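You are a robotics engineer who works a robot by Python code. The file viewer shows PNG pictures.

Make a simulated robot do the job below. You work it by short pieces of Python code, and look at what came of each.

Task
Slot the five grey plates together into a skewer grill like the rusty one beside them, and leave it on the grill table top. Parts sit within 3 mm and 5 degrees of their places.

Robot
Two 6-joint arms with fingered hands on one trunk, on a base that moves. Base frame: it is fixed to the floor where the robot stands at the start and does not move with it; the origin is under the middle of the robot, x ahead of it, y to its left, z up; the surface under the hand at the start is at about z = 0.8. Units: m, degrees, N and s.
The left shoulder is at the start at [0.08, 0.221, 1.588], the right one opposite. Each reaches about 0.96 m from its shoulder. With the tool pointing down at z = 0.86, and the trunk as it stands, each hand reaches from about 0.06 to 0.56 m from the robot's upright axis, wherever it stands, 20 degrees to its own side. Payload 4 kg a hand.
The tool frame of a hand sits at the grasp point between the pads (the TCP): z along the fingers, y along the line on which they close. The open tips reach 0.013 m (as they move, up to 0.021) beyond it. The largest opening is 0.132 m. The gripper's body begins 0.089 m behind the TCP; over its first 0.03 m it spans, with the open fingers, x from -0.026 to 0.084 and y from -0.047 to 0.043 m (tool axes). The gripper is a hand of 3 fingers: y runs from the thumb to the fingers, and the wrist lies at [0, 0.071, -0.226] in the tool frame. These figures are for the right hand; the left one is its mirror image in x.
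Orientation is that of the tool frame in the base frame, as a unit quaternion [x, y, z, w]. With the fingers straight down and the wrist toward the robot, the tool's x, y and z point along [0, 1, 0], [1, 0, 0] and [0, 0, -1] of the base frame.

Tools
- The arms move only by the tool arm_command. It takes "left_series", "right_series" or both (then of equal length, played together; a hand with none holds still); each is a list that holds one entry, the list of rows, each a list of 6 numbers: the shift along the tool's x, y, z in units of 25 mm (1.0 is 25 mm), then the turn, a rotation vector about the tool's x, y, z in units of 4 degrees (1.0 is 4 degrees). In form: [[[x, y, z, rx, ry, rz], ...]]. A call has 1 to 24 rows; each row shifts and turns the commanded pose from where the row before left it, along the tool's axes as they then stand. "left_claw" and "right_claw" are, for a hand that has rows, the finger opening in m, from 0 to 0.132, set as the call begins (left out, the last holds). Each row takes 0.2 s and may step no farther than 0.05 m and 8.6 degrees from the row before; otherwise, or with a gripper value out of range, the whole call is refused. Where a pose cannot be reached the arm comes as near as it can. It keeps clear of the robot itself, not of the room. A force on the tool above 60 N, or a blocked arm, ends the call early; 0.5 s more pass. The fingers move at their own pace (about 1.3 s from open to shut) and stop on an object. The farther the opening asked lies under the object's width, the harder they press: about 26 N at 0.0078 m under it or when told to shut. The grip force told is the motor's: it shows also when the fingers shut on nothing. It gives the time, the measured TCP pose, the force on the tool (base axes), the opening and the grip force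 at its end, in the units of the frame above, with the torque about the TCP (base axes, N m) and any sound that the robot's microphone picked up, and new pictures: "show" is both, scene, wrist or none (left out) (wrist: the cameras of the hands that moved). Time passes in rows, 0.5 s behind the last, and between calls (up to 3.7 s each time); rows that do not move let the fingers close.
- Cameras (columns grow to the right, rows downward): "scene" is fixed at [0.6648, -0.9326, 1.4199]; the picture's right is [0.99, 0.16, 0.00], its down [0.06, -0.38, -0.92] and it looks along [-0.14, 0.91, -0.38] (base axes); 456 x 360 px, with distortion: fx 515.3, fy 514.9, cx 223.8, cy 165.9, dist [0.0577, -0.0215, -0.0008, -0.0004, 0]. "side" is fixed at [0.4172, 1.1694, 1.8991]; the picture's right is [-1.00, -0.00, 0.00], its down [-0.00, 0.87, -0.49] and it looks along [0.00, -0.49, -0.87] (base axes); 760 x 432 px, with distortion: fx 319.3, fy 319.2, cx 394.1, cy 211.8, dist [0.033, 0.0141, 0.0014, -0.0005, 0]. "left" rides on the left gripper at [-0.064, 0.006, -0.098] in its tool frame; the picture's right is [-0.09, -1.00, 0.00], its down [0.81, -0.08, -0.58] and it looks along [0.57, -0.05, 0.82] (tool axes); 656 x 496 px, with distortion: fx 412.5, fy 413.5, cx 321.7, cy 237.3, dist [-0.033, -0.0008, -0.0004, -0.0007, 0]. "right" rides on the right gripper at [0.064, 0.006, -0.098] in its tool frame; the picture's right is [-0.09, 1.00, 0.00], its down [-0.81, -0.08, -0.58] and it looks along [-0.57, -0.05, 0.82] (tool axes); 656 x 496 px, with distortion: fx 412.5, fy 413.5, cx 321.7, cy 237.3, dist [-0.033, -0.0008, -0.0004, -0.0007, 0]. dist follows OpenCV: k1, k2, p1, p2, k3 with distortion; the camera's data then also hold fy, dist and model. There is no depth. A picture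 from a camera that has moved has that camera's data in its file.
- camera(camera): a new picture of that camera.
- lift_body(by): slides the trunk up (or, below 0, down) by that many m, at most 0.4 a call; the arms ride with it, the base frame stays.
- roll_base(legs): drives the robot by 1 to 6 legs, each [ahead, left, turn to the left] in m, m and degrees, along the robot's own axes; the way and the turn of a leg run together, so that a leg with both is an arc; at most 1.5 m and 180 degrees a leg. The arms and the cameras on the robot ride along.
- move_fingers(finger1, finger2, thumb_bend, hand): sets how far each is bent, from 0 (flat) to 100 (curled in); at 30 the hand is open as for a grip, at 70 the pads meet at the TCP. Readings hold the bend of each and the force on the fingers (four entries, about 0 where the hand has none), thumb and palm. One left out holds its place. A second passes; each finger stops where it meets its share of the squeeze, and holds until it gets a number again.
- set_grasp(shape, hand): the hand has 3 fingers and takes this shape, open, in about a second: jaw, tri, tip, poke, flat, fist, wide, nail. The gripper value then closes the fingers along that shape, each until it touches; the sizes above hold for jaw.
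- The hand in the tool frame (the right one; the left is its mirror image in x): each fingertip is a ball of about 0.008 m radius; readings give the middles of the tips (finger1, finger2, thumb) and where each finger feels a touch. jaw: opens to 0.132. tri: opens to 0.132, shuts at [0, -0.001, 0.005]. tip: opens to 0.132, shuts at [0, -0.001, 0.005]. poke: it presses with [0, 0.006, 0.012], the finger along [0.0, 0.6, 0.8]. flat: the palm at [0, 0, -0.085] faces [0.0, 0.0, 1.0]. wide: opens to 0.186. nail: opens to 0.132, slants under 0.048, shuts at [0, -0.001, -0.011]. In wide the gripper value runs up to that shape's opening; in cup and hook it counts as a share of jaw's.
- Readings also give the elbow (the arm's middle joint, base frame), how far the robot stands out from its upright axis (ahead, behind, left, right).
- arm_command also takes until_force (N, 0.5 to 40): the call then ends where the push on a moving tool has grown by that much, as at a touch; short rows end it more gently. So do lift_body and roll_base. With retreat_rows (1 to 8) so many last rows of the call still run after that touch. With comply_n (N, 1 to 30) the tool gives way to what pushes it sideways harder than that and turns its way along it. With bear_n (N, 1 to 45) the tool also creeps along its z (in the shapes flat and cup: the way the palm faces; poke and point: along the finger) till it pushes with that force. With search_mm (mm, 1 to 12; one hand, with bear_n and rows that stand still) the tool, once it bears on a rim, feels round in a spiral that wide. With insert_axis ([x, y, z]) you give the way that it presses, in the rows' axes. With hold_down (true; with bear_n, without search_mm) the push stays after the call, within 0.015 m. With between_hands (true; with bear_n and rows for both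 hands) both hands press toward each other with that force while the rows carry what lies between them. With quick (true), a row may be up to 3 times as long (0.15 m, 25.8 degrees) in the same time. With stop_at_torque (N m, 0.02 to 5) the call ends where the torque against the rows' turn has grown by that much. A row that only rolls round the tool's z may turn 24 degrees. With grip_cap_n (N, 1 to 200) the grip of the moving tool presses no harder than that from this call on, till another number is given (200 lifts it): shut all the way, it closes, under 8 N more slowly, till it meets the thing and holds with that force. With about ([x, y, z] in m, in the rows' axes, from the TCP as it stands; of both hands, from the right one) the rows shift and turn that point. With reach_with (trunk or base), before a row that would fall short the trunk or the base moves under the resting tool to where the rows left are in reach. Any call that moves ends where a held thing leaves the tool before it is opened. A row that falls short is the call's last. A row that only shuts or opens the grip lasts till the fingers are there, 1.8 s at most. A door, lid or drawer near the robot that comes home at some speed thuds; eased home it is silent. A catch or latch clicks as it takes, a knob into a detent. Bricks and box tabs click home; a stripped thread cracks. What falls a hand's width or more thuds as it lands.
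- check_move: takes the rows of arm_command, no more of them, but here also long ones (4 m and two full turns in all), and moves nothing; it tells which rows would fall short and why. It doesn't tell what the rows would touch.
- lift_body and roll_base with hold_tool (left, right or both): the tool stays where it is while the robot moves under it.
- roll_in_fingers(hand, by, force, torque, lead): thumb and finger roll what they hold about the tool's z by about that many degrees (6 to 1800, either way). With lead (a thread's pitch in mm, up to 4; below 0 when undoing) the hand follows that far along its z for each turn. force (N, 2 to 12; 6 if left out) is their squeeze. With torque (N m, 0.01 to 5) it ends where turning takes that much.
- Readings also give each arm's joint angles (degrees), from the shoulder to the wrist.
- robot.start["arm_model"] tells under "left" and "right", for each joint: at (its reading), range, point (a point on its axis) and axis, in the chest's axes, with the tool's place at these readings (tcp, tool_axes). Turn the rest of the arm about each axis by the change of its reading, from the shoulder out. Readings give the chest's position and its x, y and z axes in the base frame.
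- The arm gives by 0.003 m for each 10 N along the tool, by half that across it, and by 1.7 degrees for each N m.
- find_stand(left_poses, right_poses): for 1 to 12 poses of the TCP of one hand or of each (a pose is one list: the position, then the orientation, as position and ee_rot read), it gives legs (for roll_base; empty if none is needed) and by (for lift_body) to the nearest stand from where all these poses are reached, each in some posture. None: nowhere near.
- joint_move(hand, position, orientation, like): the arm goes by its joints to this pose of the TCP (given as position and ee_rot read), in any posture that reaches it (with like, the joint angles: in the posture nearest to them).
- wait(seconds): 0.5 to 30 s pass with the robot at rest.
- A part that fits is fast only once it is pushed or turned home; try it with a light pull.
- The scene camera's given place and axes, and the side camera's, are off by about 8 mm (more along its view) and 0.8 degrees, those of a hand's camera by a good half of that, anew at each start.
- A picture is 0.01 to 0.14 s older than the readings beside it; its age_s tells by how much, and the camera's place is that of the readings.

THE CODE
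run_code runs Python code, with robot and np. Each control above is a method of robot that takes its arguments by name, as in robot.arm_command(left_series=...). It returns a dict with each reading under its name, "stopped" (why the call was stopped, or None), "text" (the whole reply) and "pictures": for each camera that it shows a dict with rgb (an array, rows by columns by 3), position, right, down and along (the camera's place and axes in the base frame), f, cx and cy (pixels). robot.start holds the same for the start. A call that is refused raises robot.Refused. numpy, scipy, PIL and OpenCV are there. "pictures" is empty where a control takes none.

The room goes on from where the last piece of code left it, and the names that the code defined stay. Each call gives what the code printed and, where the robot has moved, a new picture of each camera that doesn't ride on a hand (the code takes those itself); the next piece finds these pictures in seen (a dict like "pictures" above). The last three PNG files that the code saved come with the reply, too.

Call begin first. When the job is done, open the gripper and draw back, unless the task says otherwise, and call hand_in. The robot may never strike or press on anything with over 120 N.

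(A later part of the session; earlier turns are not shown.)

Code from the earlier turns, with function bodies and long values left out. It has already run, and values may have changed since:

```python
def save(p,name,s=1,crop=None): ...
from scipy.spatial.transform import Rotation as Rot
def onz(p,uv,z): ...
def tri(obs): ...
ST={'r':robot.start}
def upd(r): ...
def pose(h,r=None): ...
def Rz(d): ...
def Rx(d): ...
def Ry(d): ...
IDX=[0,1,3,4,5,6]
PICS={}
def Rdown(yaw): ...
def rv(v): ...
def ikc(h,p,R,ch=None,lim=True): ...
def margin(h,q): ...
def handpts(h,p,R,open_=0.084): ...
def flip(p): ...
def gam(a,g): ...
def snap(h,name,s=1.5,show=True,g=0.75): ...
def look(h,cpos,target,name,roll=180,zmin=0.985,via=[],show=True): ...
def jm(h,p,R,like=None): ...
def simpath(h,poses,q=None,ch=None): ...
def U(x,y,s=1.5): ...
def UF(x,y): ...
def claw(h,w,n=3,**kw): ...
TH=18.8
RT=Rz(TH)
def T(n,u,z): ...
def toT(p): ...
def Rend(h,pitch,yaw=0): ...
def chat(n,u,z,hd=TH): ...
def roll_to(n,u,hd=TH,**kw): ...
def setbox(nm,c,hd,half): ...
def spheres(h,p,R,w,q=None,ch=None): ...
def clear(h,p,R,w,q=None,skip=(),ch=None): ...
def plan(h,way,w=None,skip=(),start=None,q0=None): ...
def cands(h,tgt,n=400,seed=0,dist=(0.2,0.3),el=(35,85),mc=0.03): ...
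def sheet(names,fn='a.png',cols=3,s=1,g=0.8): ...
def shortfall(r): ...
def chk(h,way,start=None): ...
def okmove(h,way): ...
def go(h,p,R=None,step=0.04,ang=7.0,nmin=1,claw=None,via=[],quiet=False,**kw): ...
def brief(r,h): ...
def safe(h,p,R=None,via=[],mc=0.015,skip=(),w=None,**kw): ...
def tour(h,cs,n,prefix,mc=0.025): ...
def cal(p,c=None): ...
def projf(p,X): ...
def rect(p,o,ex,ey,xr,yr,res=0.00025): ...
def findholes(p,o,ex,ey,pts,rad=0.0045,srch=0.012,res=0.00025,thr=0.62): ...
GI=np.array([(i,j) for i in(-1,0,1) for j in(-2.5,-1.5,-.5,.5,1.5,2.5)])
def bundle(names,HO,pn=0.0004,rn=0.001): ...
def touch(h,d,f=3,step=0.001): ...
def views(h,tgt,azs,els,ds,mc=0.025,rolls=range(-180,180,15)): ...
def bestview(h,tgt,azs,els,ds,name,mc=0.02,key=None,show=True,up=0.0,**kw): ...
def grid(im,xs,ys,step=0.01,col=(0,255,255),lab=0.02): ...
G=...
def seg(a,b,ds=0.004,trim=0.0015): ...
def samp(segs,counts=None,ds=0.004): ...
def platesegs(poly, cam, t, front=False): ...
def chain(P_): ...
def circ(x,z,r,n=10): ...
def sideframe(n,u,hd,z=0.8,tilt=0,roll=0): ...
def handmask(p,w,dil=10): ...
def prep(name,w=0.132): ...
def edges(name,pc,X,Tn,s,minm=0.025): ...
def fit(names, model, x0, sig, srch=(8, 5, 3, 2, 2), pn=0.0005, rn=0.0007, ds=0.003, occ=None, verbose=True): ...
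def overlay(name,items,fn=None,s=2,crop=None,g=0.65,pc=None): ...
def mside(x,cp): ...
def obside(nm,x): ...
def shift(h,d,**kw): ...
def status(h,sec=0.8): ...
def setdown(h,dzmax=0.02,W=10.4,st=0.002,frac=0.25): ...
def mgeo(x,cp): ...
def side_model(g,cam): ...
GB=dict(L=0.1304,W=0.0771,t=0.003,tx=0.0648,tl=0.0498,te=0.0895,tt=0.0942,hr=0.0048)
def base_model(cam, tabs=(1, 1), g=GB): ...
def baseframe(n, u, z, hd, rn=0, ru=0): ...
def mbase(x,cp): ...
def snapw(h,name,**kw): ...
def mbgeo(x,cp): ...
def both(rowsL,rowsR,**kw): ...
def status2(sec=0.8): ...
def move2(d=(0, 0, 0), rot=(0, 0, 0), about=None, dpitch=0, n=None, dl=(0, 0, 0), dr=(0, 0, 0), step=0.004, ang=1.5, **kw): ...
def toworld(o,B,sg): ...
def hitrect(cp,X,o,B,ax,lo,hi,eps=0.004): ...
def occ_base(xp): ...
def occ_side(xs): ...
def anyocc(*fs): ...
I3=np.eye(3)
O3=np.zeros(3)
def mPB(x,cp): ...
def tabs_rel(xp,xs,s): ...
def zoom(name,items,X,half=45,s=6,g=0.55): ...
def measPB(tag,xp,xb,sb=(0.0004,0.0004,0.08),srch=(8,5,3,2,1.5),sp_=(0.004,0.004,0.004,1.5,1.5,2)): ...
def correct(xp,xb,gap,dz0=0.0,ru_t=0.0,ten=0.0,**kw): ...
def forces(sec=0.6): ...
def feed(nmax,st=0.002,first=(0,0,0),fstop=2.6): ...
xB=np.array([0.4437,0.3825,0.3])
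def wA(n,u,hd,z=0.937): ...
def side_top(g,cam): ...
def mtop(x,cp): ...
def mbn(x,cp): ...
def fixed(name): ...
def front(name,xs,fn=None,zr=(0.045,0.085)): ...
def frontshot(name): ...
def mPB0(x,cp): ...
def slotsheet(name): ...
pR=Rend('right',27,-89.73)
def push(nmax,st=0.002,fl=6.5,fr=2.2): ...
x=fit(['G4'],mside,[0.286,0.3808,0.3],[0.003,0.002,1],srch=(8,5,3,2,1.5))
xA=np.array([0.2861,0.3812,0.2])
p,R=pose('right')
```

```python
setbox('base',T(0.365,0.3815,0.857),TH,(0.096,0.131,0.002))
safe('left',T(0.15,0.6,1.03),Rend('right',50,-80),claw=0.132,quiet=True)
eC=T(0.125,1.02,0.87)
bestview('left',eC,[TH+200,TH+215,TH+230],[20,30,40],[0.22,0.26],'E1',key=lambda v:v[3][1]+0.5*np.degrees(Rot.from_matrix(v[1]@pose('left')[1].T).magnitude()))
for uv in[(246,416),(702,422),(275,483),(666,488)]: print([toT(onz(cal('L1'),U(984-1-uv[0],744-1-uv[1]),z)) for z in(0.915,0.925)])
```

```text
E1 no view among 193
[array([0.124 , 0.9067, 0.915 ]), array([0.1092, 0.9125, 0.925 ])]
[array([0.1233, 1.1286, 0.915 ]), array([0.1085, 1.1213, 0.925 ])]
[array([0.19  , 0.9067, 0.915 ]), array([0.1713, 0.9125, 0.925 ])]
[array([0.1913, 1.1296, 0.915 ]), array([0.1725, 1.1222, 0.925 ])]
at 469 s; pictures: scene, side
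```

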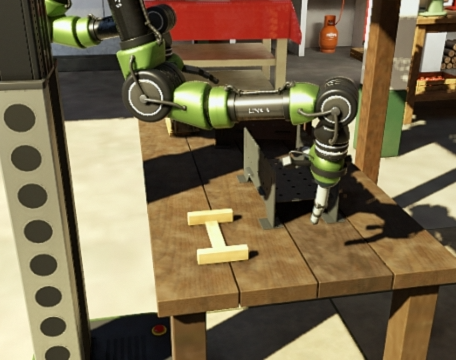

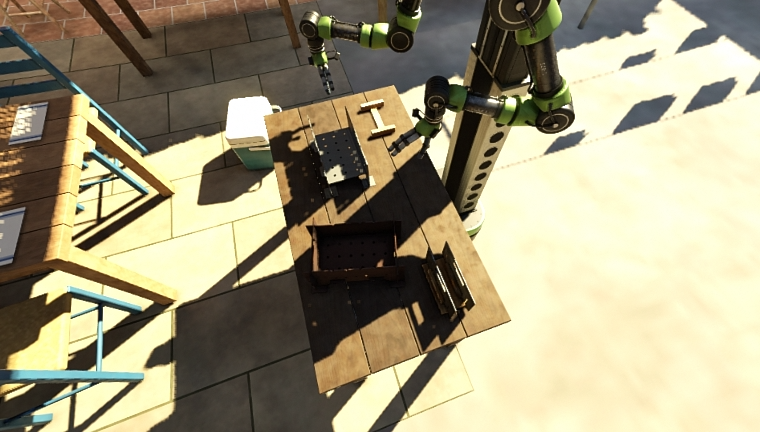

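```python
print(ST['r']['left_joint angles'],toT(pose('left')[0]))
for yw in(180,0):
  for p in[T(0.12,1.018,0.90),T(0.12,1.018,1.02),T(0.185,1.018,0.90)]: print(yw,[q[IDX].round() for q in ikc('left',p,Rdown(TH+yw))])
for yw in(90,-90):
  for p in[T(0.365,0.517,1.05),T(0.365,0.517,0.935),T(0.365,0.246,1.05),T(0.365,0.246,0.935)]: print(yw,[q[IDX].round() for q in ikc('left',p,Rdown(TH+yw))])
L0,L1=cal('L0'),cal('L1')
def F_(x,y): return U(983-x,743-y)
for a,b in[((246,416),(38,10)),((702,422),(290,463)),((666,488),(181,483))]:
    X,e=tri([(L1,F_(*a)),(L0,F_(*b))]);print(toT(X),e)
```

```text
[-26.0, -39.0, 0.0, 140.2, -0.1, -101.3, 35.7] [0.1506 0.5995 1.029 ]
180 [array([ 74.,   2.,  88.,  39., -80., 103.]), array([  74.,    2.,   88., -141.,   80.,  -77.])]
180 [array([ 74.,   4., 107.,  38., -95., 115.]), array([  74.,    4.,  107., -142.,   95.,  -65.])]
180 [array([ 65.,   6.,  84.,  37., -74., 109.]), array([  65.,    6.,   84., -143.,   74.,  -71.])]
0 [array([  56.,   12.,   76.,  -34., -109.,  -62.]), array([ 56.,  12.,  76., 146., 109., 118.])]
0 []
0 [array([  50.,   19.,   66.,  -32., -110.,  -54.]), array([ 50.,  19.,  66., 148., 110., 126.])]
90 [array([  -7.,   10.,  104.,   41., -104.,  111.]), array([  -7.,   10.,  104., -139.,  104.,  -69.])]
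90 [array([ -7.,   7.,  88.,  40., -90.,  99.]), array([  -7.,    7.,   88., -140.,   90.,  -81.])]
90 [array([-37.,  26.,  81.,  31., -81., 129.]), array([ -37.,   26.,   81., -149.,   81.,  -51.])]
90 [array([-37.,  25.,  62.,  35., -65., 119.]), array([ -37.,   25.,   62., -145.,   65.,  -61.])]
-90 []
-90 [array([ -24.,   14.,   80.,  -38., -108.,  -73.]), array([-24.,  14.,  80., 142., 108., 107.])]
-90 []
-90 []
[0.1181 0.9082 0.9185] [0.0008, 0.0008]
[0.1203 1.1269 0.9168] [0.0003, 0.0003]
[0.1834 1.126  0.9186] [0.0008, 0.0008]
at 469 s; pictures: none, as the robot has not moved
```

```python
o,B=sideframe(0.1205,1.0175,-0.3,0.8)
im,xs,ys=rect(L1,o-B[:,1]*0.0015,B[:,0],B[:,2],(-0.13,0.13),(-0.005,0.13),0.0002);save(grid(gam(im,0.6),xs,ys,0.005,lab=0.01),'a.png')
setbox('ends',T(0.152,1.018,0.86),TH,(0.036,0.112,0.06));setbox('rack',T(0.152,1.018,0.812),TH,(0.06,0.10,0.013))
hov=(T(0.135,0.97,1.0),Rdown(TH+180))
for via in([],[(T(0.2,0.8,1.03),Rdown(TH+100)@Rx(-20))],[(T(0.2,0.8,1.03),Rdown(TH+60)@Rx(-30)),(T(0.15,0.92,1.03),Rdown(TH+130)@Rx(-10))]): print(plan('left',via+[hov]))
```

```text
(6.537982192544064, np.float64(5.9420867614057045), (0.047602360523526406, 'model:8'), array([ 69.0279,  -3.1948,   0.    , 110.7595,  36.8816, -90.812 , 117.1726]))
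(-4.794844891556153, np.float64(5.764070277785947), (0.037348296401755285, 'model:8'), array([ 69.0279,  -3.1948,   0.    , 110.7595,  36.8816, -90.812 , 117.1726]))
(-8.049640404024728, np.float64(8.522980610414777), (0.05291535815589935, 'model:8'), array([ 69.0279,  -3.1948,   0.    , 110.7595,  36.8816, -90.812 , 117.1726]))
at 469 s; pictures: a.png
```

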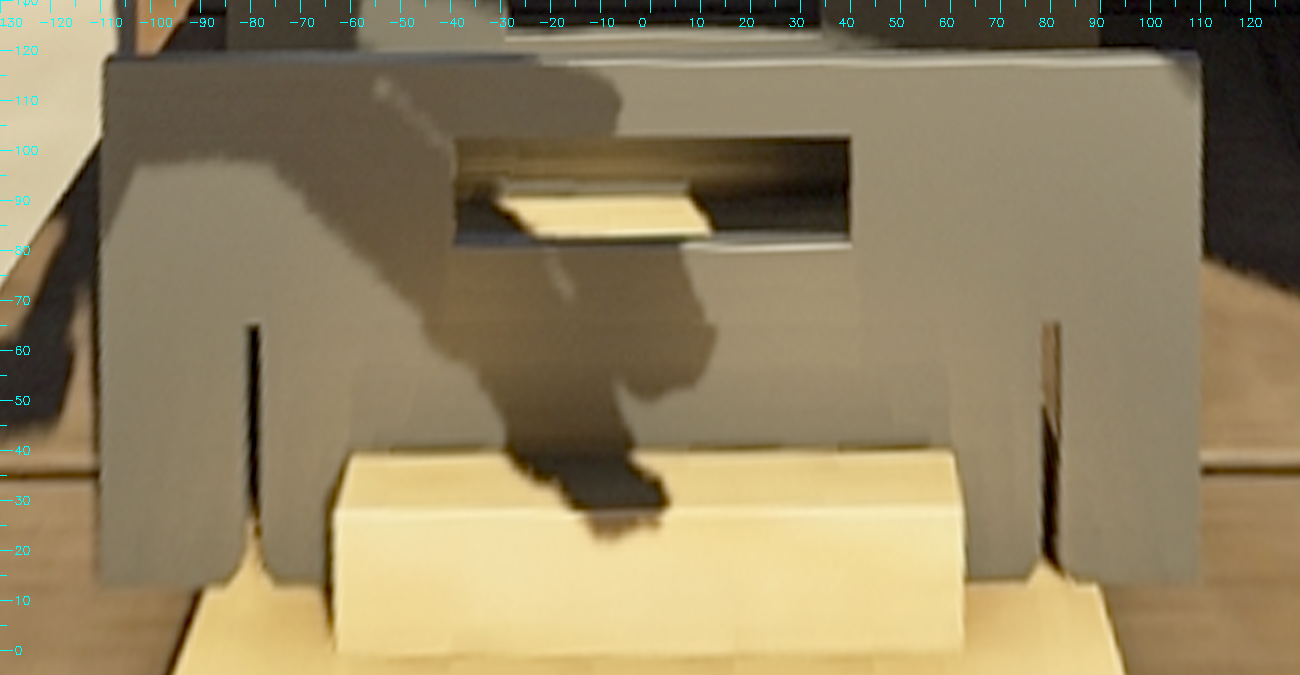

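```python
GE=dict(L=0.110,H=0.105,t=0.003,vx=0.0795,vw=0.004,vd=0.0525,hx=0.040,h0=0.068,h1=0.090)
def end_model(cam,g=GE,zmin=0.0,top2=False):
    L,H=g['L'],g['H'];o=[((L,zmin),(L,H)),((-L,H),(-L,zmin))]
    if not top2: o+=[((L,H),(-L,H))]
    a,b=g['vx']-0.006,g['vx']+0.006
    if zmin==0: o+=[((-L,0),(-b,0)),((-a,0),(a,0)),((b,0),(L,0))]
    o+=chain([(-g['hx'],g['h0']),(-g['hx'],g['h1']),(g['hx'],g['h1']),(g['hx'],g['h0']),(-g['hx'],g['h0'])])
    for s in(-1,1):
        x0,x1=s*g['vx']-g['vw']/2,s*g['vx']+g['vw']/2;z0=max(zmin,0.006)
        o+=[((x0,z0),(x0,g['vd'])),((x0,g['vd']),(x1,g['vd'])),((x1,g['vd']),(x1,z0))]
    S_=platesegs(o,cam,g['t'])
    if top2: S_+=[((L,y,H),(-L,y,H)) for y in(-0.0015,0.0015)]+[((x,-0.0015,H),(x,0.0015,H)) for x in(-L,L)]
    return S_
def mend(x,cp):
    o,B=sideframe(*x);return o,B,end_model((cp-o)@B)
def mendt(x,cp):
    o,B=sideframe(*x);return o,B,end_model((cp-o)@B,top2=True)
PICS['L1']['w']=0.132;PICS['L0']['w']=0.132
xE1=fit(['L0','L1'],mend,[0.1205,1.0172,-0.3,0.8125,0,0],[0.003,0.003,1,0.001,1.5,0.2],srch=(6,4,2,1.5))
safe('left',*hov,quiet=True);upd(robot.wait(seconds=0.5));snapw('left','E1',show=False)
xE2=np.array([0.185,1.0172,-0.3,0.8125,0,0])
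overlay('E1',[(mendt,xE1),(mendt,xE2)],'a.png',s=1.5,pc=cal('E1'))
safe('left',T(0.06,1.05,1.0),Rdown(TH+200),quiet=True);upd(robot.wait(seconds=0.5));snapw('left','E2',show=False)
overlay('E2',[(mendt,xE1),(mendt,xE2)],'b.png',s=1.5,pc=cal('E2'));
```

```text
fit [ 0.1204  1.017  -0.031   0.8127  0.3826 -0.009 ] sd [0.0004 0.0004 0.079  0.0004 0.0866 0.0822] n [281, 266] rms 0.41
Traceback (most recent call last):
  File "code77", line 21, in <module>
    safe('left',*hov,quiet=True);upd(robot.wait(seconds=0.5));snapw('left','E1',show=False)
    ~~~~^^^^^^^^^^^^^^^^^^^^^^^^
  File "code23", line 28, in safe
    if not ok: raise RuntimeError(txt)
               ^^^^^^^^^^^^^^^^^^^^^^^
RuntimeError: left hand would fall short: row 2, 3, 4, 5 (row 2: the arm would meet the robot's body; short by 0.054 m and 25.0 degrees; another posture of the arm reaches the last pose; with reach_with the robot looks for a place from which the rows are in reach)
left fingertips at the last pose, as now bent (base frame): [[0.163, 0.792, 0.995], [0.171, 0.769, 0.995], [0.309, 0.828, 0.997]]
at 469 s; pictures: scene, side
```

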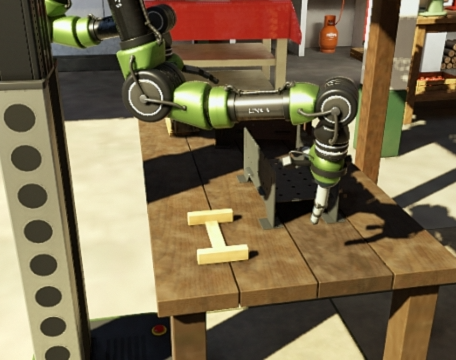

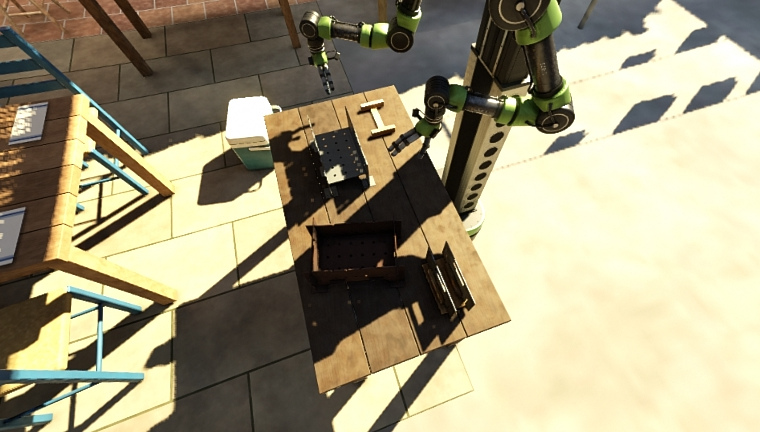

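```python
def route(h,p,R,mc=0.025,zr=(1.03,1.12),tries=60,seed=0,w=None,skip=(),nr=(0.2,0.45)):
    p0,R0=pose(h);rng=np.random.default_rng(seed);w_=Rot.from_matrix(R0.T@R).as_rotvec()
    c0=min(mc,clear(h,p0,R0,ST['r'][h+'_grip_width'],skip=skip)[0]-0.001,clear(h,p,R,w or ST['r'][h+'_grip_width'],skip=skip)[0]-0.001)
    for i in range(tries):
        via=[]
        if i>0:
            for t in([0.5] if i%2 else [0.25,0.7]):
                q=toT(p0*(1-t)+p*t);via.append((T(rng.uniform(*nr),q[1]+rng.normal()*0.03,rng.uniform(*zr)),R0@rv(w_*np.clip(t+rng.normal()*0.15,0,1))))
        mm,j,cl,q=plan(h,via+[(p,R)],w,skip)
        if mm>3 and j<18 and cl[0]>c0 and okmove(h,via+[(p,R)])[0]: print('route',[toT(v[0]).round(2) for v in via],round(mm),cl);return via
    raise RuntimeError('no route')
def travel(h,p,R,rk={},**kw):
    via=route(h,np.array(p,float),R,**rk);kw.setdefault('quiet',True);return go(h,p,R,via=via,**kw)
travel('left',*hov);upd(robot.wait(seconds=0.5));snapw('left','E1',show=False)
xE2=np.array([0.185,1.0172,0,0.8125,0,0])
overlay('E1',[(mendt,xE1),(mendt,xE2)],'a.png',s=1.5,pc=cal('E1'))
safe('left',T(0.07,1.04,1.0),Rdown(TH+205),quiet=True);upd(robot.wait(seconds=0.5));snapw('left','E2',show=False)
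overlay('E2',[(mendt,xE1),(mendt,xE2)],'b.png',s=1.5,pc=cal('E2'));
```

```text
route [array([0.36, 0.78, 1.03])] 7 (0.03985606580025732, 'model:8')
at 478 s; pictures: scene, side, a.png, b.png
```

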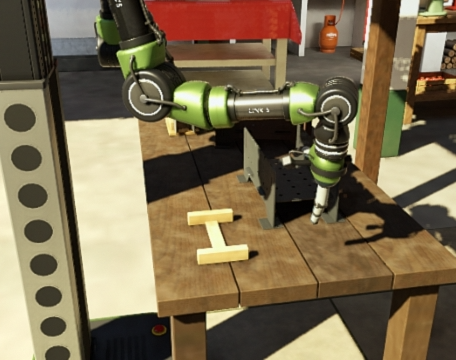

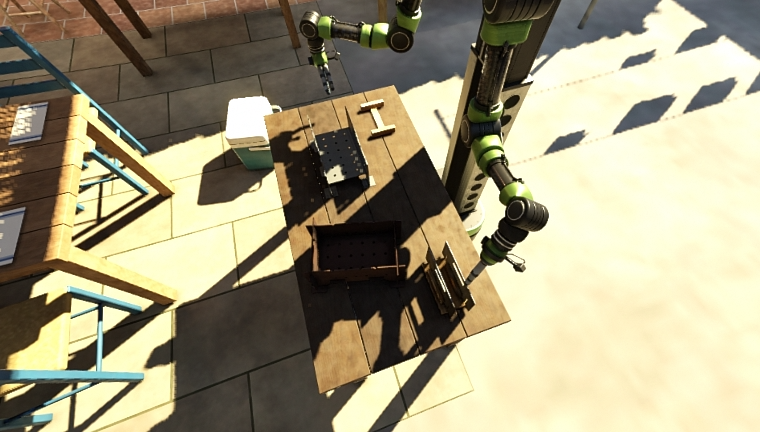

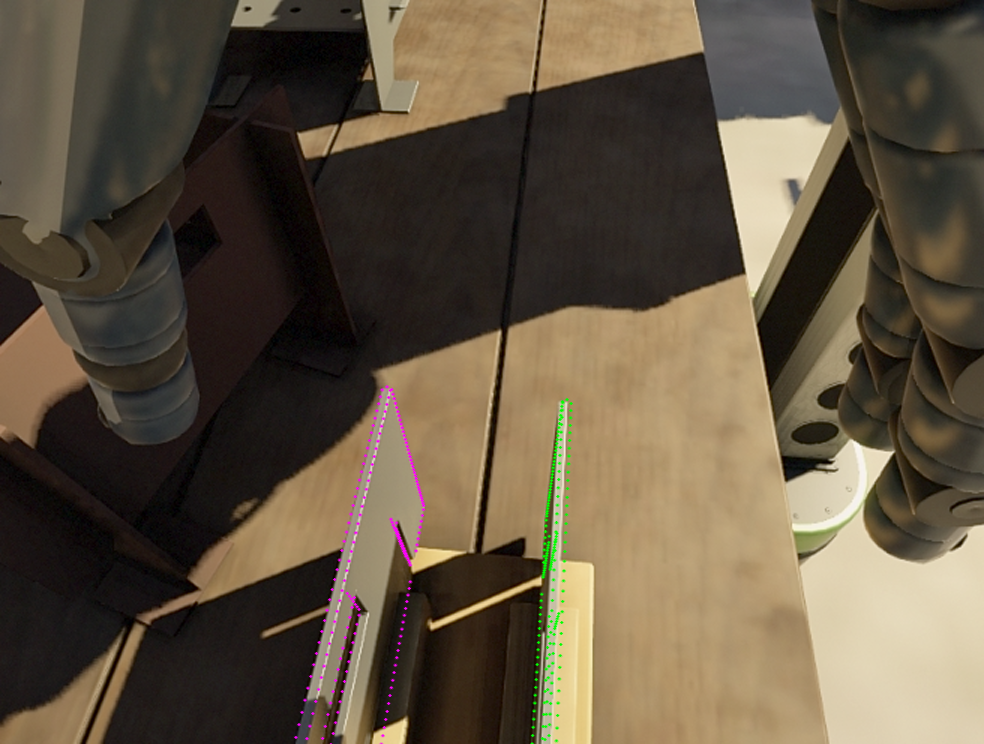

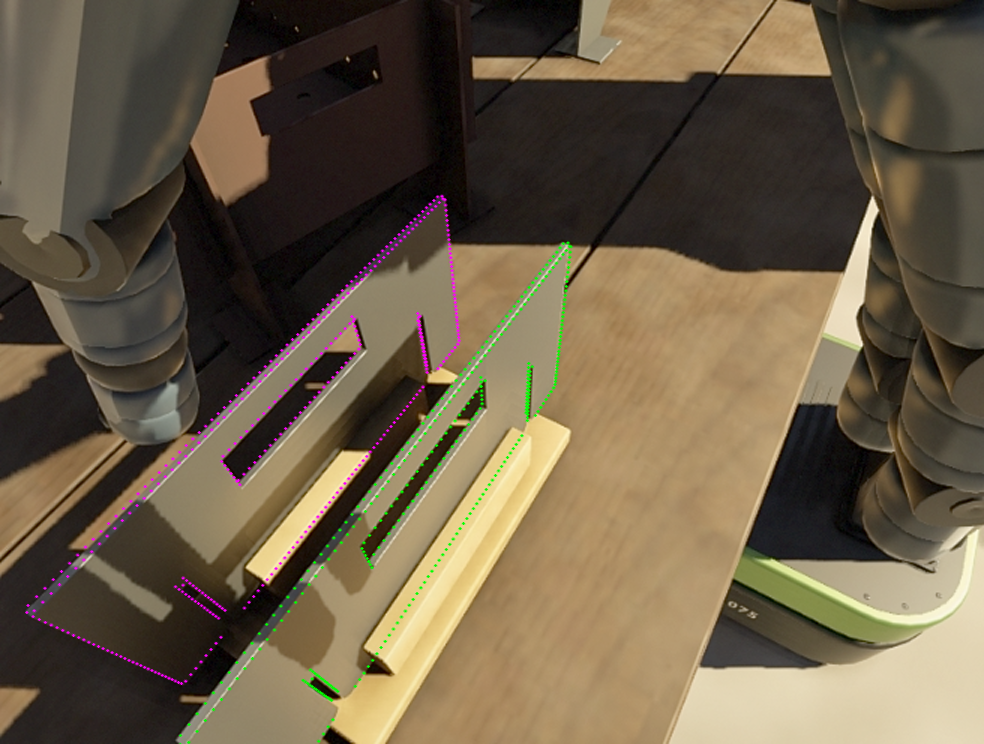

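```python
def mendr(x,cp):
    o,B=sideframe(*x);return o,B,end_model((cp-o)@B,zmin=0.03,top2=True)
xE1=fit(['L1','E1','E2'],mendr,[0.121,1.017,0,0.8125,0,0],[0.003,0.003,1,0.0005,0.7,0.1],srch=(4,2,1.5))
xE2=fit(['E1','E2'],mendr,[0.184,1.017,0,0.8125,0,0],[0.003,0.003,1,0.0005,0.7,0.1],srch=(4,2,1.5))
def pickend(xe):
    o,B=sideframe(*xe);gp=o+B@[0,0,0.097];gR=Rdown(TH+180+xe[2])@Rx(-6);pg=gp-gR@np.array([0,0.0003,0.004])
    safe('left',pg+[0,0,0.06],gR,claw=0.03,w=0.132,mc=0.004,quiet=True);claw('left',0.026,5)
    go('left',pg+[0,0,0.022],gR,step=0.01,quiet=True)
    go('left',pg,gR,step=0.004,until_force=3)
    if np.linalg.norm(pose('left')[0]-pg)>0.0018: go('left',pg,gR,step=0.002)
    return pg,gR
pg,gR=pickend(xE1);snapw('left','E3',show=False);overlay('E3',[(mendr,xE1)],'a.png',s=1.5,pc=cal('E3'));
```

```text
fit [ 0.1206  1.0174 -0.011   0.8126  0.0746  0.0672] sd [0.0004 0.0004 0.0539 0.0003 0.1106 0.067 ] n [237, 114, 254] rms 0.41
fit [ 0.1845  1.0172  0.0703  0.8125  0.1009 -0.0254] sd [0.0004 0.0004 0.0654 0.0004 0.1298 0.0746] n [141, 271] rms 0.4
left T [0.122  1.0181 0.9131] z [-0.107  0.005 -0.994] y [-0.994 -0.001  0.107] F [-0.1 -0.4 -0.1] M [-0.   -0.01 -0.01] w 0.0271 g 0.0 q [70, 2, 92, 32, -82, 109] 
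   err [ 0.5  1.  -0.4] [0.22 0.2  0.03]
at 484 s; pictures: scene, side, a.png
```

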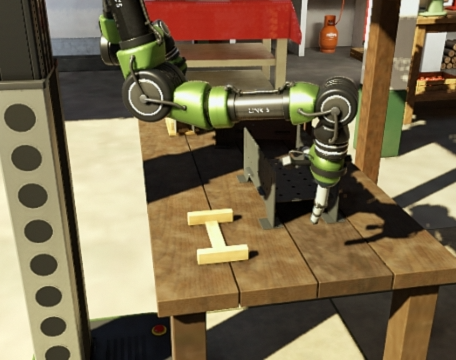

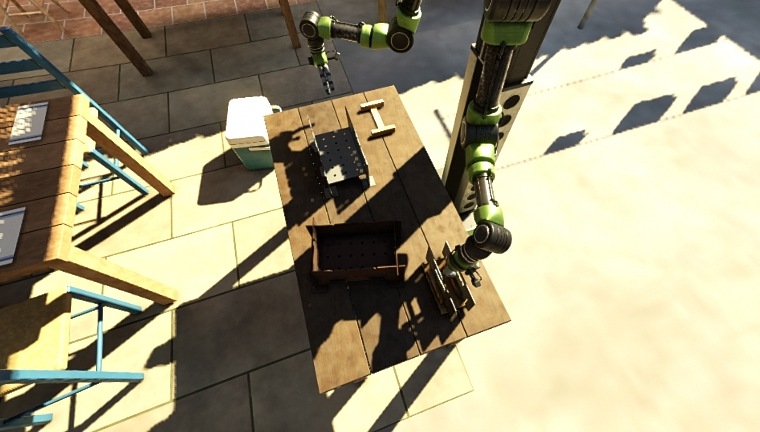

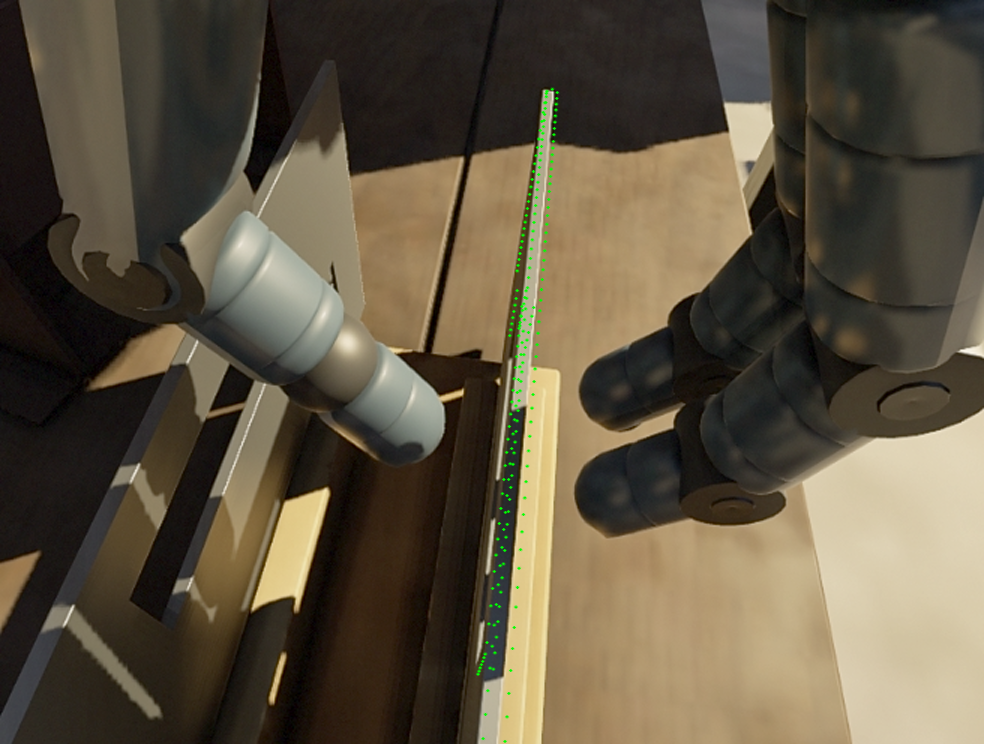

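```python
claw('left',0.011,4);claw('left',0.0,6);status('left')
shift('left',[0,0,0.01],step=0.002);status('left')
shift('left',[0,0,0.035],step=0.004,until_force=6);status('left')
snapw('left','E4')
p,R=pose('left')
def Rput(hd): return Rdown(TH+90+hd)@Rx(-6)
setbox('ends',T(0.1845,1.017,0.865),TH,(0.002,0.112,0.053))
way=[(T(0.14,1.018,1.085),R),(T(0.33,0.85,1.09),Rz(-40)@R),(T(0.365,0.55,1.085),Rput(0.2)),(T(0.365,0.246,1.075),Rput(0.2))]
print(plan('left',way),okmove('left',way))
```

```text
left T [0.1211 1.0175 0.914 ] z [-0.109  0.001 -0.994] y [-0.994  0.002  0.109] meanF [ 0.07  0.04 -1.18] M [0.01 0.01 0.01] w 0.0 g 26.4 ff [11.9, 12.5, 0.1, 0.1, 24.4, 0.1] touch [[-0.0124, 0.0028, 0.0039], [0.0113, 0.0021, 0.004], [0.0003, -0.0005, 0.0039]] []
left T [0.1208 1.0177 0.9241] z [-0.109  0.001 -0.994] y [-0.994  0.002  0.109] meanF [-0.14  0.12 -4.91] M [0.02 0.03 0.  ] w 0.0 g 25.7 ff [11.3, 12.0, 0.1, 0.0, 23.3, 0.1] touch [[-0.0123, 0.0018, 0.0041], [0.0107, 0.002, 0.0041], [-0.001, -0.0007, 0.0031]] []
left T [0.1224 1.0176 0.958 ] z [-0.109  0.001 -0.994] y [-0.994  0.002  0.109] meanF [-0.12  0.28 -4.4 ] M [ 0.03  0.02 -0.02] w 0.0 g 26.0 ff [11.3, 12.0, 0.1, 0.0, 23.2, 0.0] touch [[-0.0111, 0.0022, 0.0041], [0.0113, 0.0017, 0.0047], [-0.0001, -0.0009, 0.0044]] []
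(3.080747965583427, np.float64(3.070447085946796), (0.06415417802270003, 'ends:8'), array([-39.1517,  29.1766,   0.    ,  81.0641,  25.7465, -87.3258, 133.4265])) (True, 'every row is in reach\nleft fingertips at the last pose, as now bent (base frame): [[0.698, 0.205, 1.074], [0.675, 0.197, 1.074], [0.691, 0.188, 1.075]]')
at 495 s; pictures: scene, side, E4.png
```

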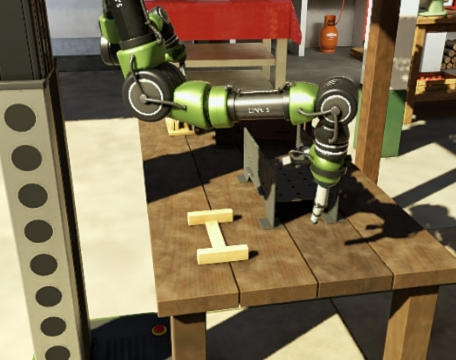

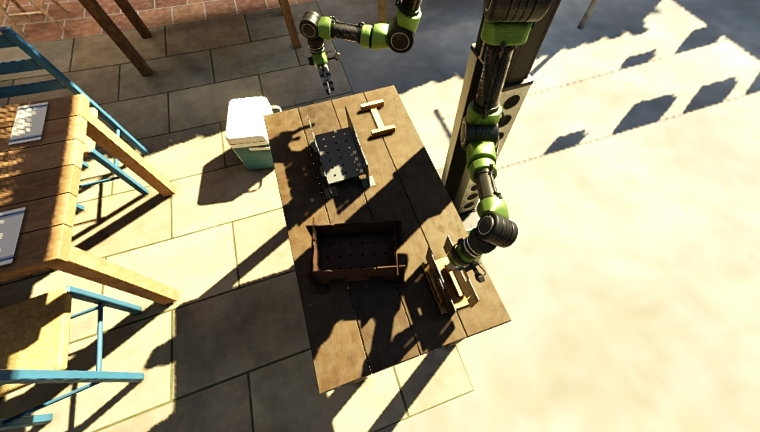

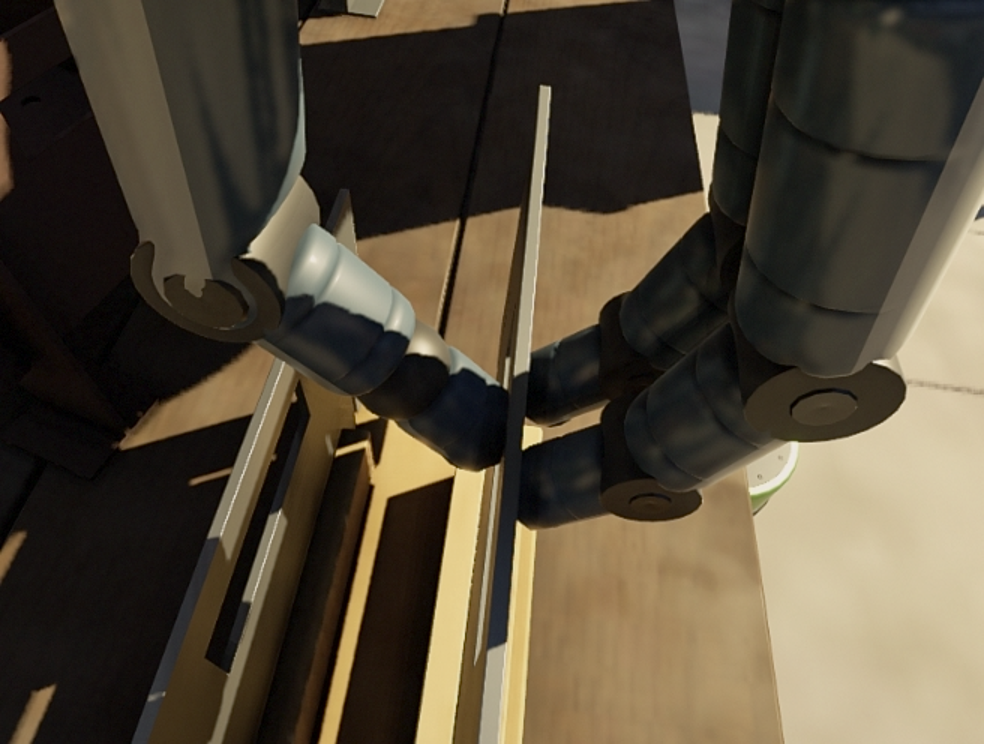

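```python
go('left',*way[0],step=0.015,quiet=True)
kf=lambda v:0.5*min(abs(v[3][2]),180-abs(v[3][2]))+0.2*np.degrees(Rot.from_matrix(v[1]@pose('right')[1].T).magnitude())
bestview('right',T(0.365,0.33,0.92),[TH-90,TH-105,TH-120],[45,55],[0.28],'H2',key=kf,show=False)
bestview('right',T(0.365,0.246,0.945),[TH-90,TH-100,TH-110],[22,30],[0.24],'H3',key=kf,show=False)
def mboth(x,cp):
    s=[]
    for xs in(x[0:3],x[3:6]):
        o,B=sideframe(*xs);c=(cp-o)@B;s+=toworld(o,B,side_model(G,c)+side_top(G,c)[:14]+end_edges(c))
    return O3,I3,s
def end_edges(c):
    return [((sx*G['L'],y,0.01),(sx*G['L'],y,G['H'])) for sx in(-1,1) if sx*c[0]>G['L'] for y in(-0.0015,0.0015)]
xPa=[0.365,0.3815,0.8568,0.2,0,0]
xs=fit(['H2','H3'],mboth,np.r_[xA,xB],[0.002,0.002,0.5]*2,srch=(5,3,2,1.5),occ=anyocc(occ_base(xPa),occ_side(xA),occ_side(xB)))
overlay('H2',[(mboth,xs)],'a.png',s=1.6);overlay('H3',[(mboth,xs)],'b.png',s=1.6);
```

```text
H2 (-101.2, 45, -180, 0.28)
H3 (-91.2, 30, -165, 0.24)
fit [0.2857 0.3819 0.2592 0.4437 0.382  0.3172] sd [0.0004 0.0004 0.0335 0.0004 0.0004 0.0421] n [924, 942] rms 0.54
at 502 s; pictures: scene, side, a.png, b.png
```

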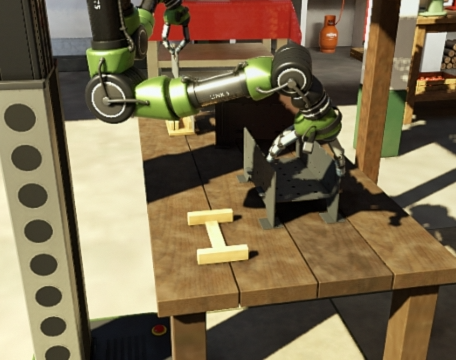

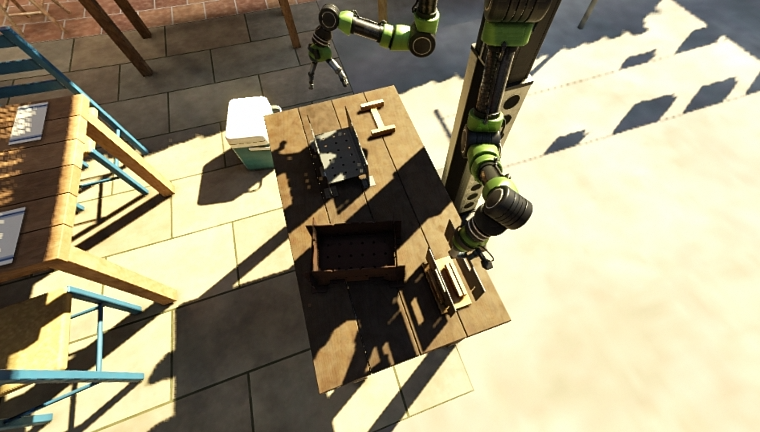

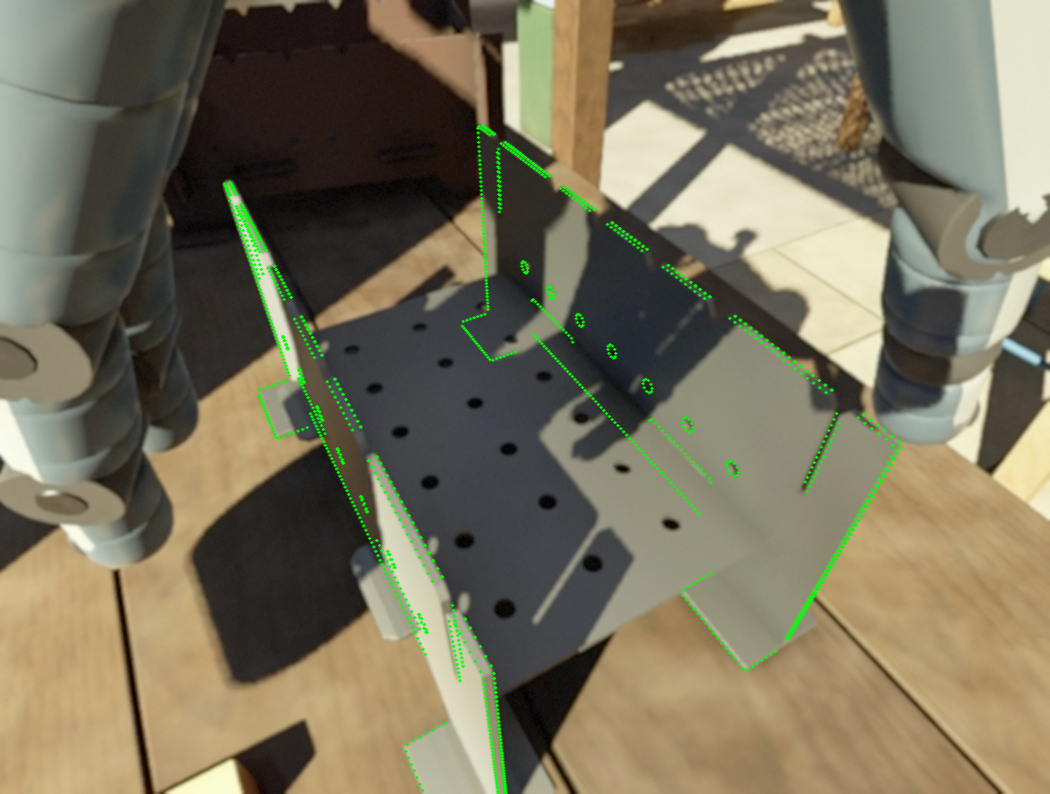

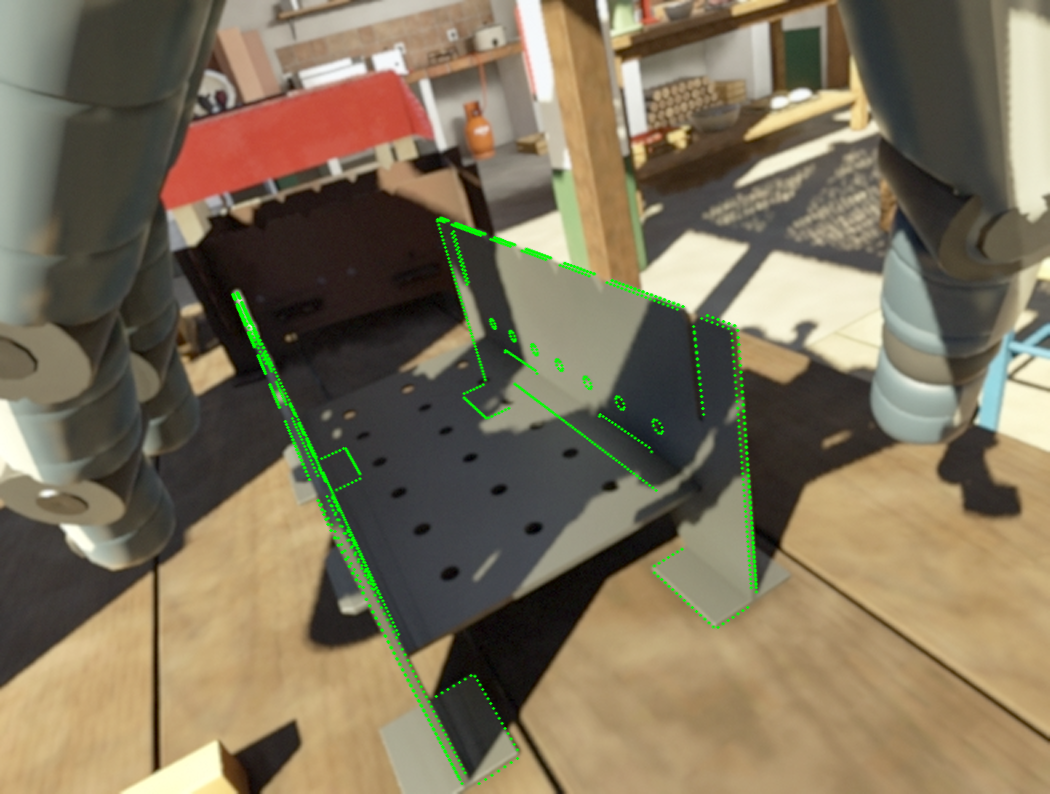

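```python
xA,xB=xs[:3],xs[3:];obside('A',xA);obside('B',xB)
way2=way[1:3]+[(T(0.3654,0.2464,1.072),Rput(0.0))]
r=safe('left',*way2[-1],via=way2[:-1],step=0.015,ang=3,until_force=6)
def endframe(n,u,z,hd=0,tilt=0,roll=0):
    # x along +n, y along +u ; origin bottom centre; tilt about n (+ : top toward -u), roll about u (+ : far end down)
    return T(n,u,z),RT@Rz(hd)@Rx(tilt)@Ry(roll)
def mE(x,cp):
    o,B=endframe(*x);return o,B,end_model((cp-o)@B)
def occ_end(xe):
    o,B=endframe(*xe);return lambda cp,X: hitrect(cp,X,o,B,1,(-0.113,-0.003),(0.113,0.108))
def mEAB(x,cp): return O3,I3,toworld(*mE(x[:6],cp))+mboth(x[6:12],cp)[2]
def endrel(xe,xa,xb,e):
    o,B=endframe(*xe);out={}
    for nm,xs_,s in(('A',xa,-1),('B',xb,1)):
        os_,Bs=sideframe(*xs_);sl=os_+Bs@[-e*G['vx'],0,G['H']];q=o+B@[s*GE['vx'],0,0];q2=o+B@[s*GE['vx'],0,GE['vd']]
        out[nm]=((q-sl)@RT*1000).round(1);out[nm+'top']=((q2-sl)@RT*1000).round(1)
    return out
def measE(tag,xe,e,srch=(8,5,3,2,1.5),sab=(0.0005,0.0005,0.1),se=(0.004,0.004,0.003,1.5,2.5,1),left=True):
    upd(robot.wait(seconds=0.5));snapw('right',tag+'r',show=False);nm=[tag+'r']
    if left: snapw('left',tag+'l',show=False)
    x=fit(nm,mEAB,np.r_[xe,xA,xB],np.r_[se,sab,sab],srch=srch,occ=anyocc(occ_base(xPa),occ_side(xA),occ_side(xB),occ_end(xe)),verbose=True)
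    print(endrel(x[:6],x[6:9],x[9:12],e));overlay(tag+'r',[(mE,x[:6]),(mboth,x[6:])],'a.png',s=1.8)
    if left: overlay(tag+'l',[(mE,x[:6]),(mboth,x[6:])],'b.png',s=1.8,pc=cal(tag+'l'))
    return x
x=measE('I1',[0.3654,0.2464,0.971,0,0,0],-1)
```

```text
left T [0.3671 0.2475 1.0746] z [ 0.003  0.107 -0.994] y [-0.01   0.994  0.107] F [ 0.5 -0.5 -4.2] M [0.02 0.03 0.04] w 0.0 g 26.3 q [-39, 29, 82, 25, -87, 134] 
   left_touch [[-0.0113, 0.0015, 0.0035], [0.0102, 0.0004, 0.004], [0.0003, -0.0026, 0.0036]]
   err [1.3 1.6 2.6] [ 0.2  -0.18  0.57]
fit [0.3662 0.2501 0.9728 1.4309 0.7291 0.0383 0.2857 0.3818 0.0538 0.4432 0.3818 0.2768] sd [0.0005 0.0007 0.0003 0.6423 1.4166 0.2067 0.0003 0.0004 0.0467 0.0003 0.0003 0.0702] n [599] rms 0.53
{'A': array([ 0.9,  1.9, 22.9]), 'Atop': array([ 1. ,  1.2, 75.4]), 'B': array([ 1.9,  5.9, 22.8]), 'Btop': array([ 2. ,  5.2, 75.3])}
at 540 s; pictures: scene, side, a.png, b.png
```

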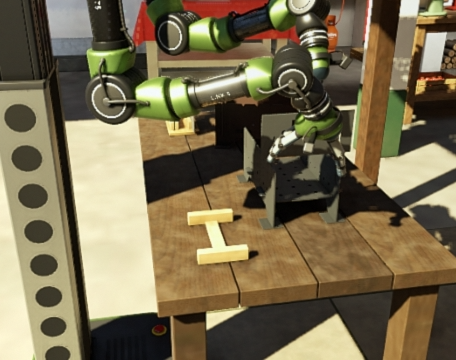

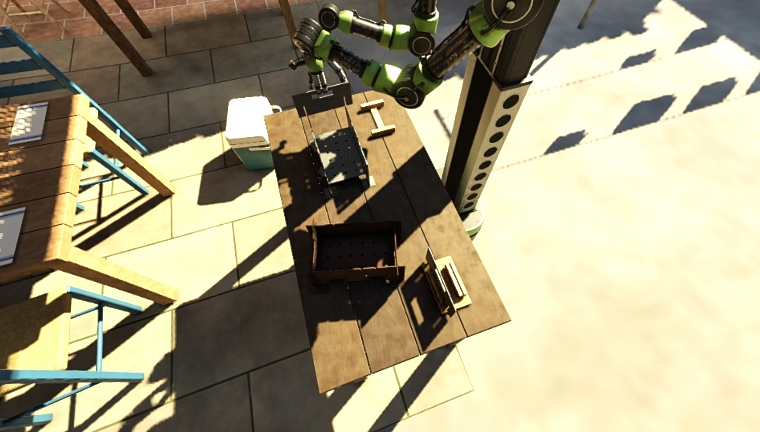

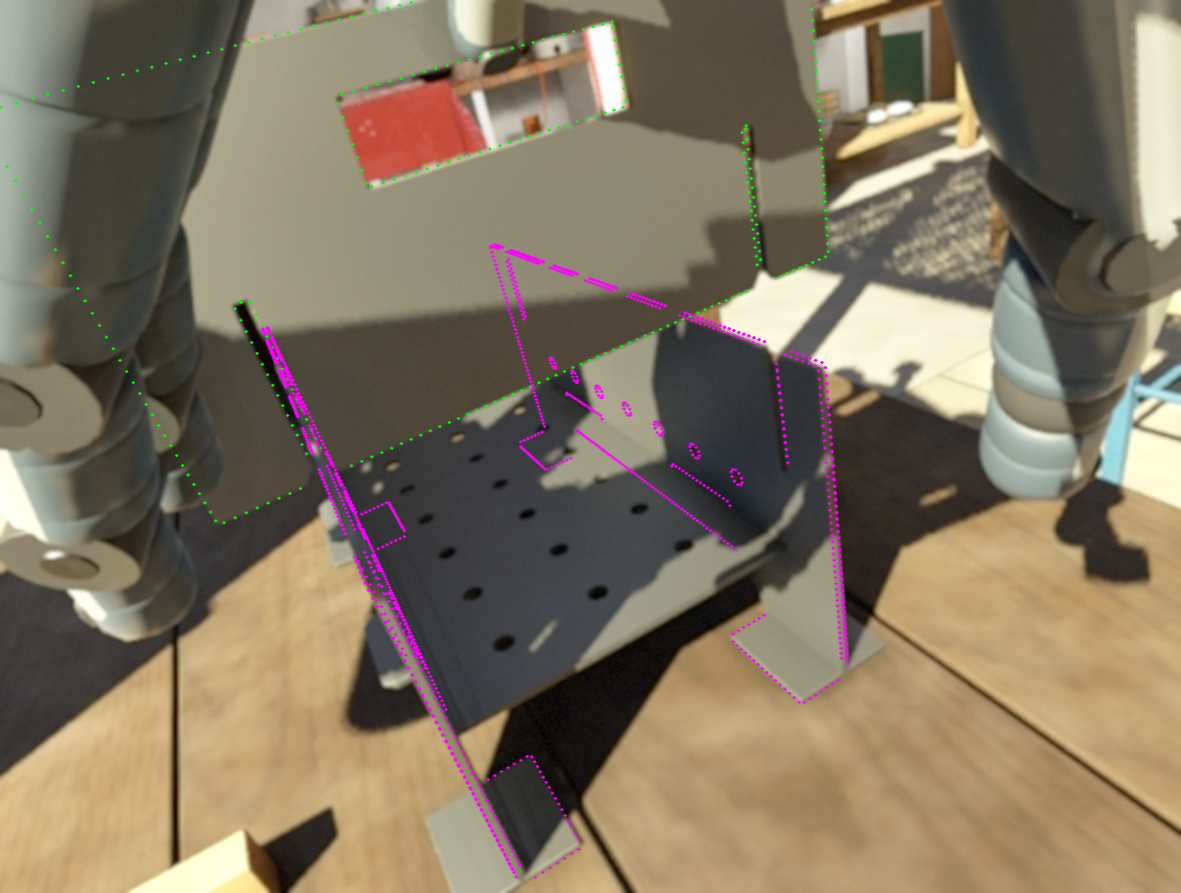

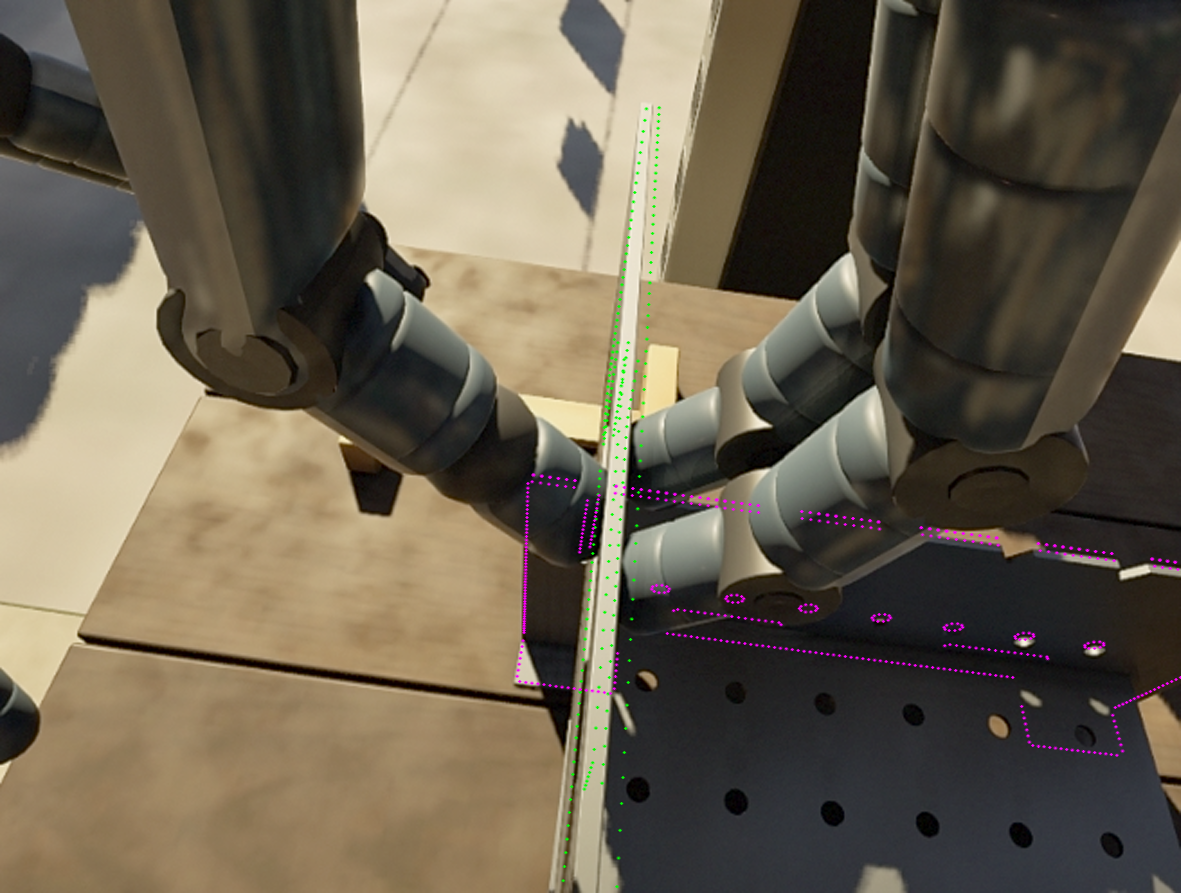

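```python
def mE(x,cp):
    o,B=endframe(*x);c=(cp-o)@B
    if abs(c[1])<0.02:
        H,L=GE['H'],GE['L'];s=np.sign(c[1])*0.0015
        return o,B,[((L,y,H),(-L,y,H)) for y in(-0.0015,0.0015)]+[((x_,-0.0015,H),(x_,0.0015,H)) for x_ in(-L,L)]+[((-0.07,s,0),(0.07,s,0))]
    return o,B,end_model(c)
def holes_only(xp,cp):
    o,B=baseframe(*xp);S_=[]
    for i,j in GI: S_+=[((p[0],p[1],0.0015),(q[0],q[1],0.0015)) for p,q in circ(j*0.04,i*0.045,GB['hr']*1.03,12)]
    return toworld(o,B,S_)
def mEAB(x,cp): return O3,I3,toworld(*mE(x[:6],cp))+mboth(x[6:12],cp)[2]+holes_only([(x[6]+x[9])/2,(x[7]+x[10])/2,0.8568,(x[8]+x[11])/2,0,0],cp)
def fitE(tag,xe,e,srch=(8,5,3,2,1.5),sab=(0.0005,0.0005,0.1),se=(0.004,0.004,0.003,1.5,2.5,1)):
    nm=[tag+'r',tag+'l']
    x=fit(nm,mEAB,np.r_[xe,xA,xB],np.r_[se,sab,sab],srch=srch,occ=anyocc(occ_base(xPa),occ_side(xA),occ_side(xB),occ_end(xe)),pn=0.0007,rn=0.001)
    print(endrel(x[:6],x[6:9],x[9:12],e));overlay(tag+'r',[(mE,x[:6]),(mboth,x[6:])],'a.png',s=1.6)
    overlay(tag+'l',[(mE,x[:6]),(mboth,x[6:])],'b.png',s=1.8);return x
def measE(tag,xe,e,**kw):
    upd(robot.wait(seconds=0.5));snapw('right',tag+'r',show=False);snapw('left',tag+'l',show=False);return fitE(tag,xe,e,**kw)
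x=fitE('I1',[0.3662,0.2485,0.9728,1.0,1.0,0],-1)
```

```text
fit [0.3668 0.2494 0.9745 1.3742 0.8915 0.0386 0.2859 0.3821 0.057  0.4439 0.3816 0.2466] sd [0.0003 0.0003 0.0002 0.0574 0.0712 0.076  0.0003 0.0003 0.0439 0.0003 0.0003 0.062 ] n [903, 372] rms 0.53
{'A': array([ 1.2,  0.9, 24.5]), 'Atop': array([ 1.3,  0.1, 77. ]), 'B': array([ 1.7,  5.2, 24.4]), 'Btop': array([ 1.8,  4.4, 76.9])}
at 540 s; pictures: a.png, b.png
```

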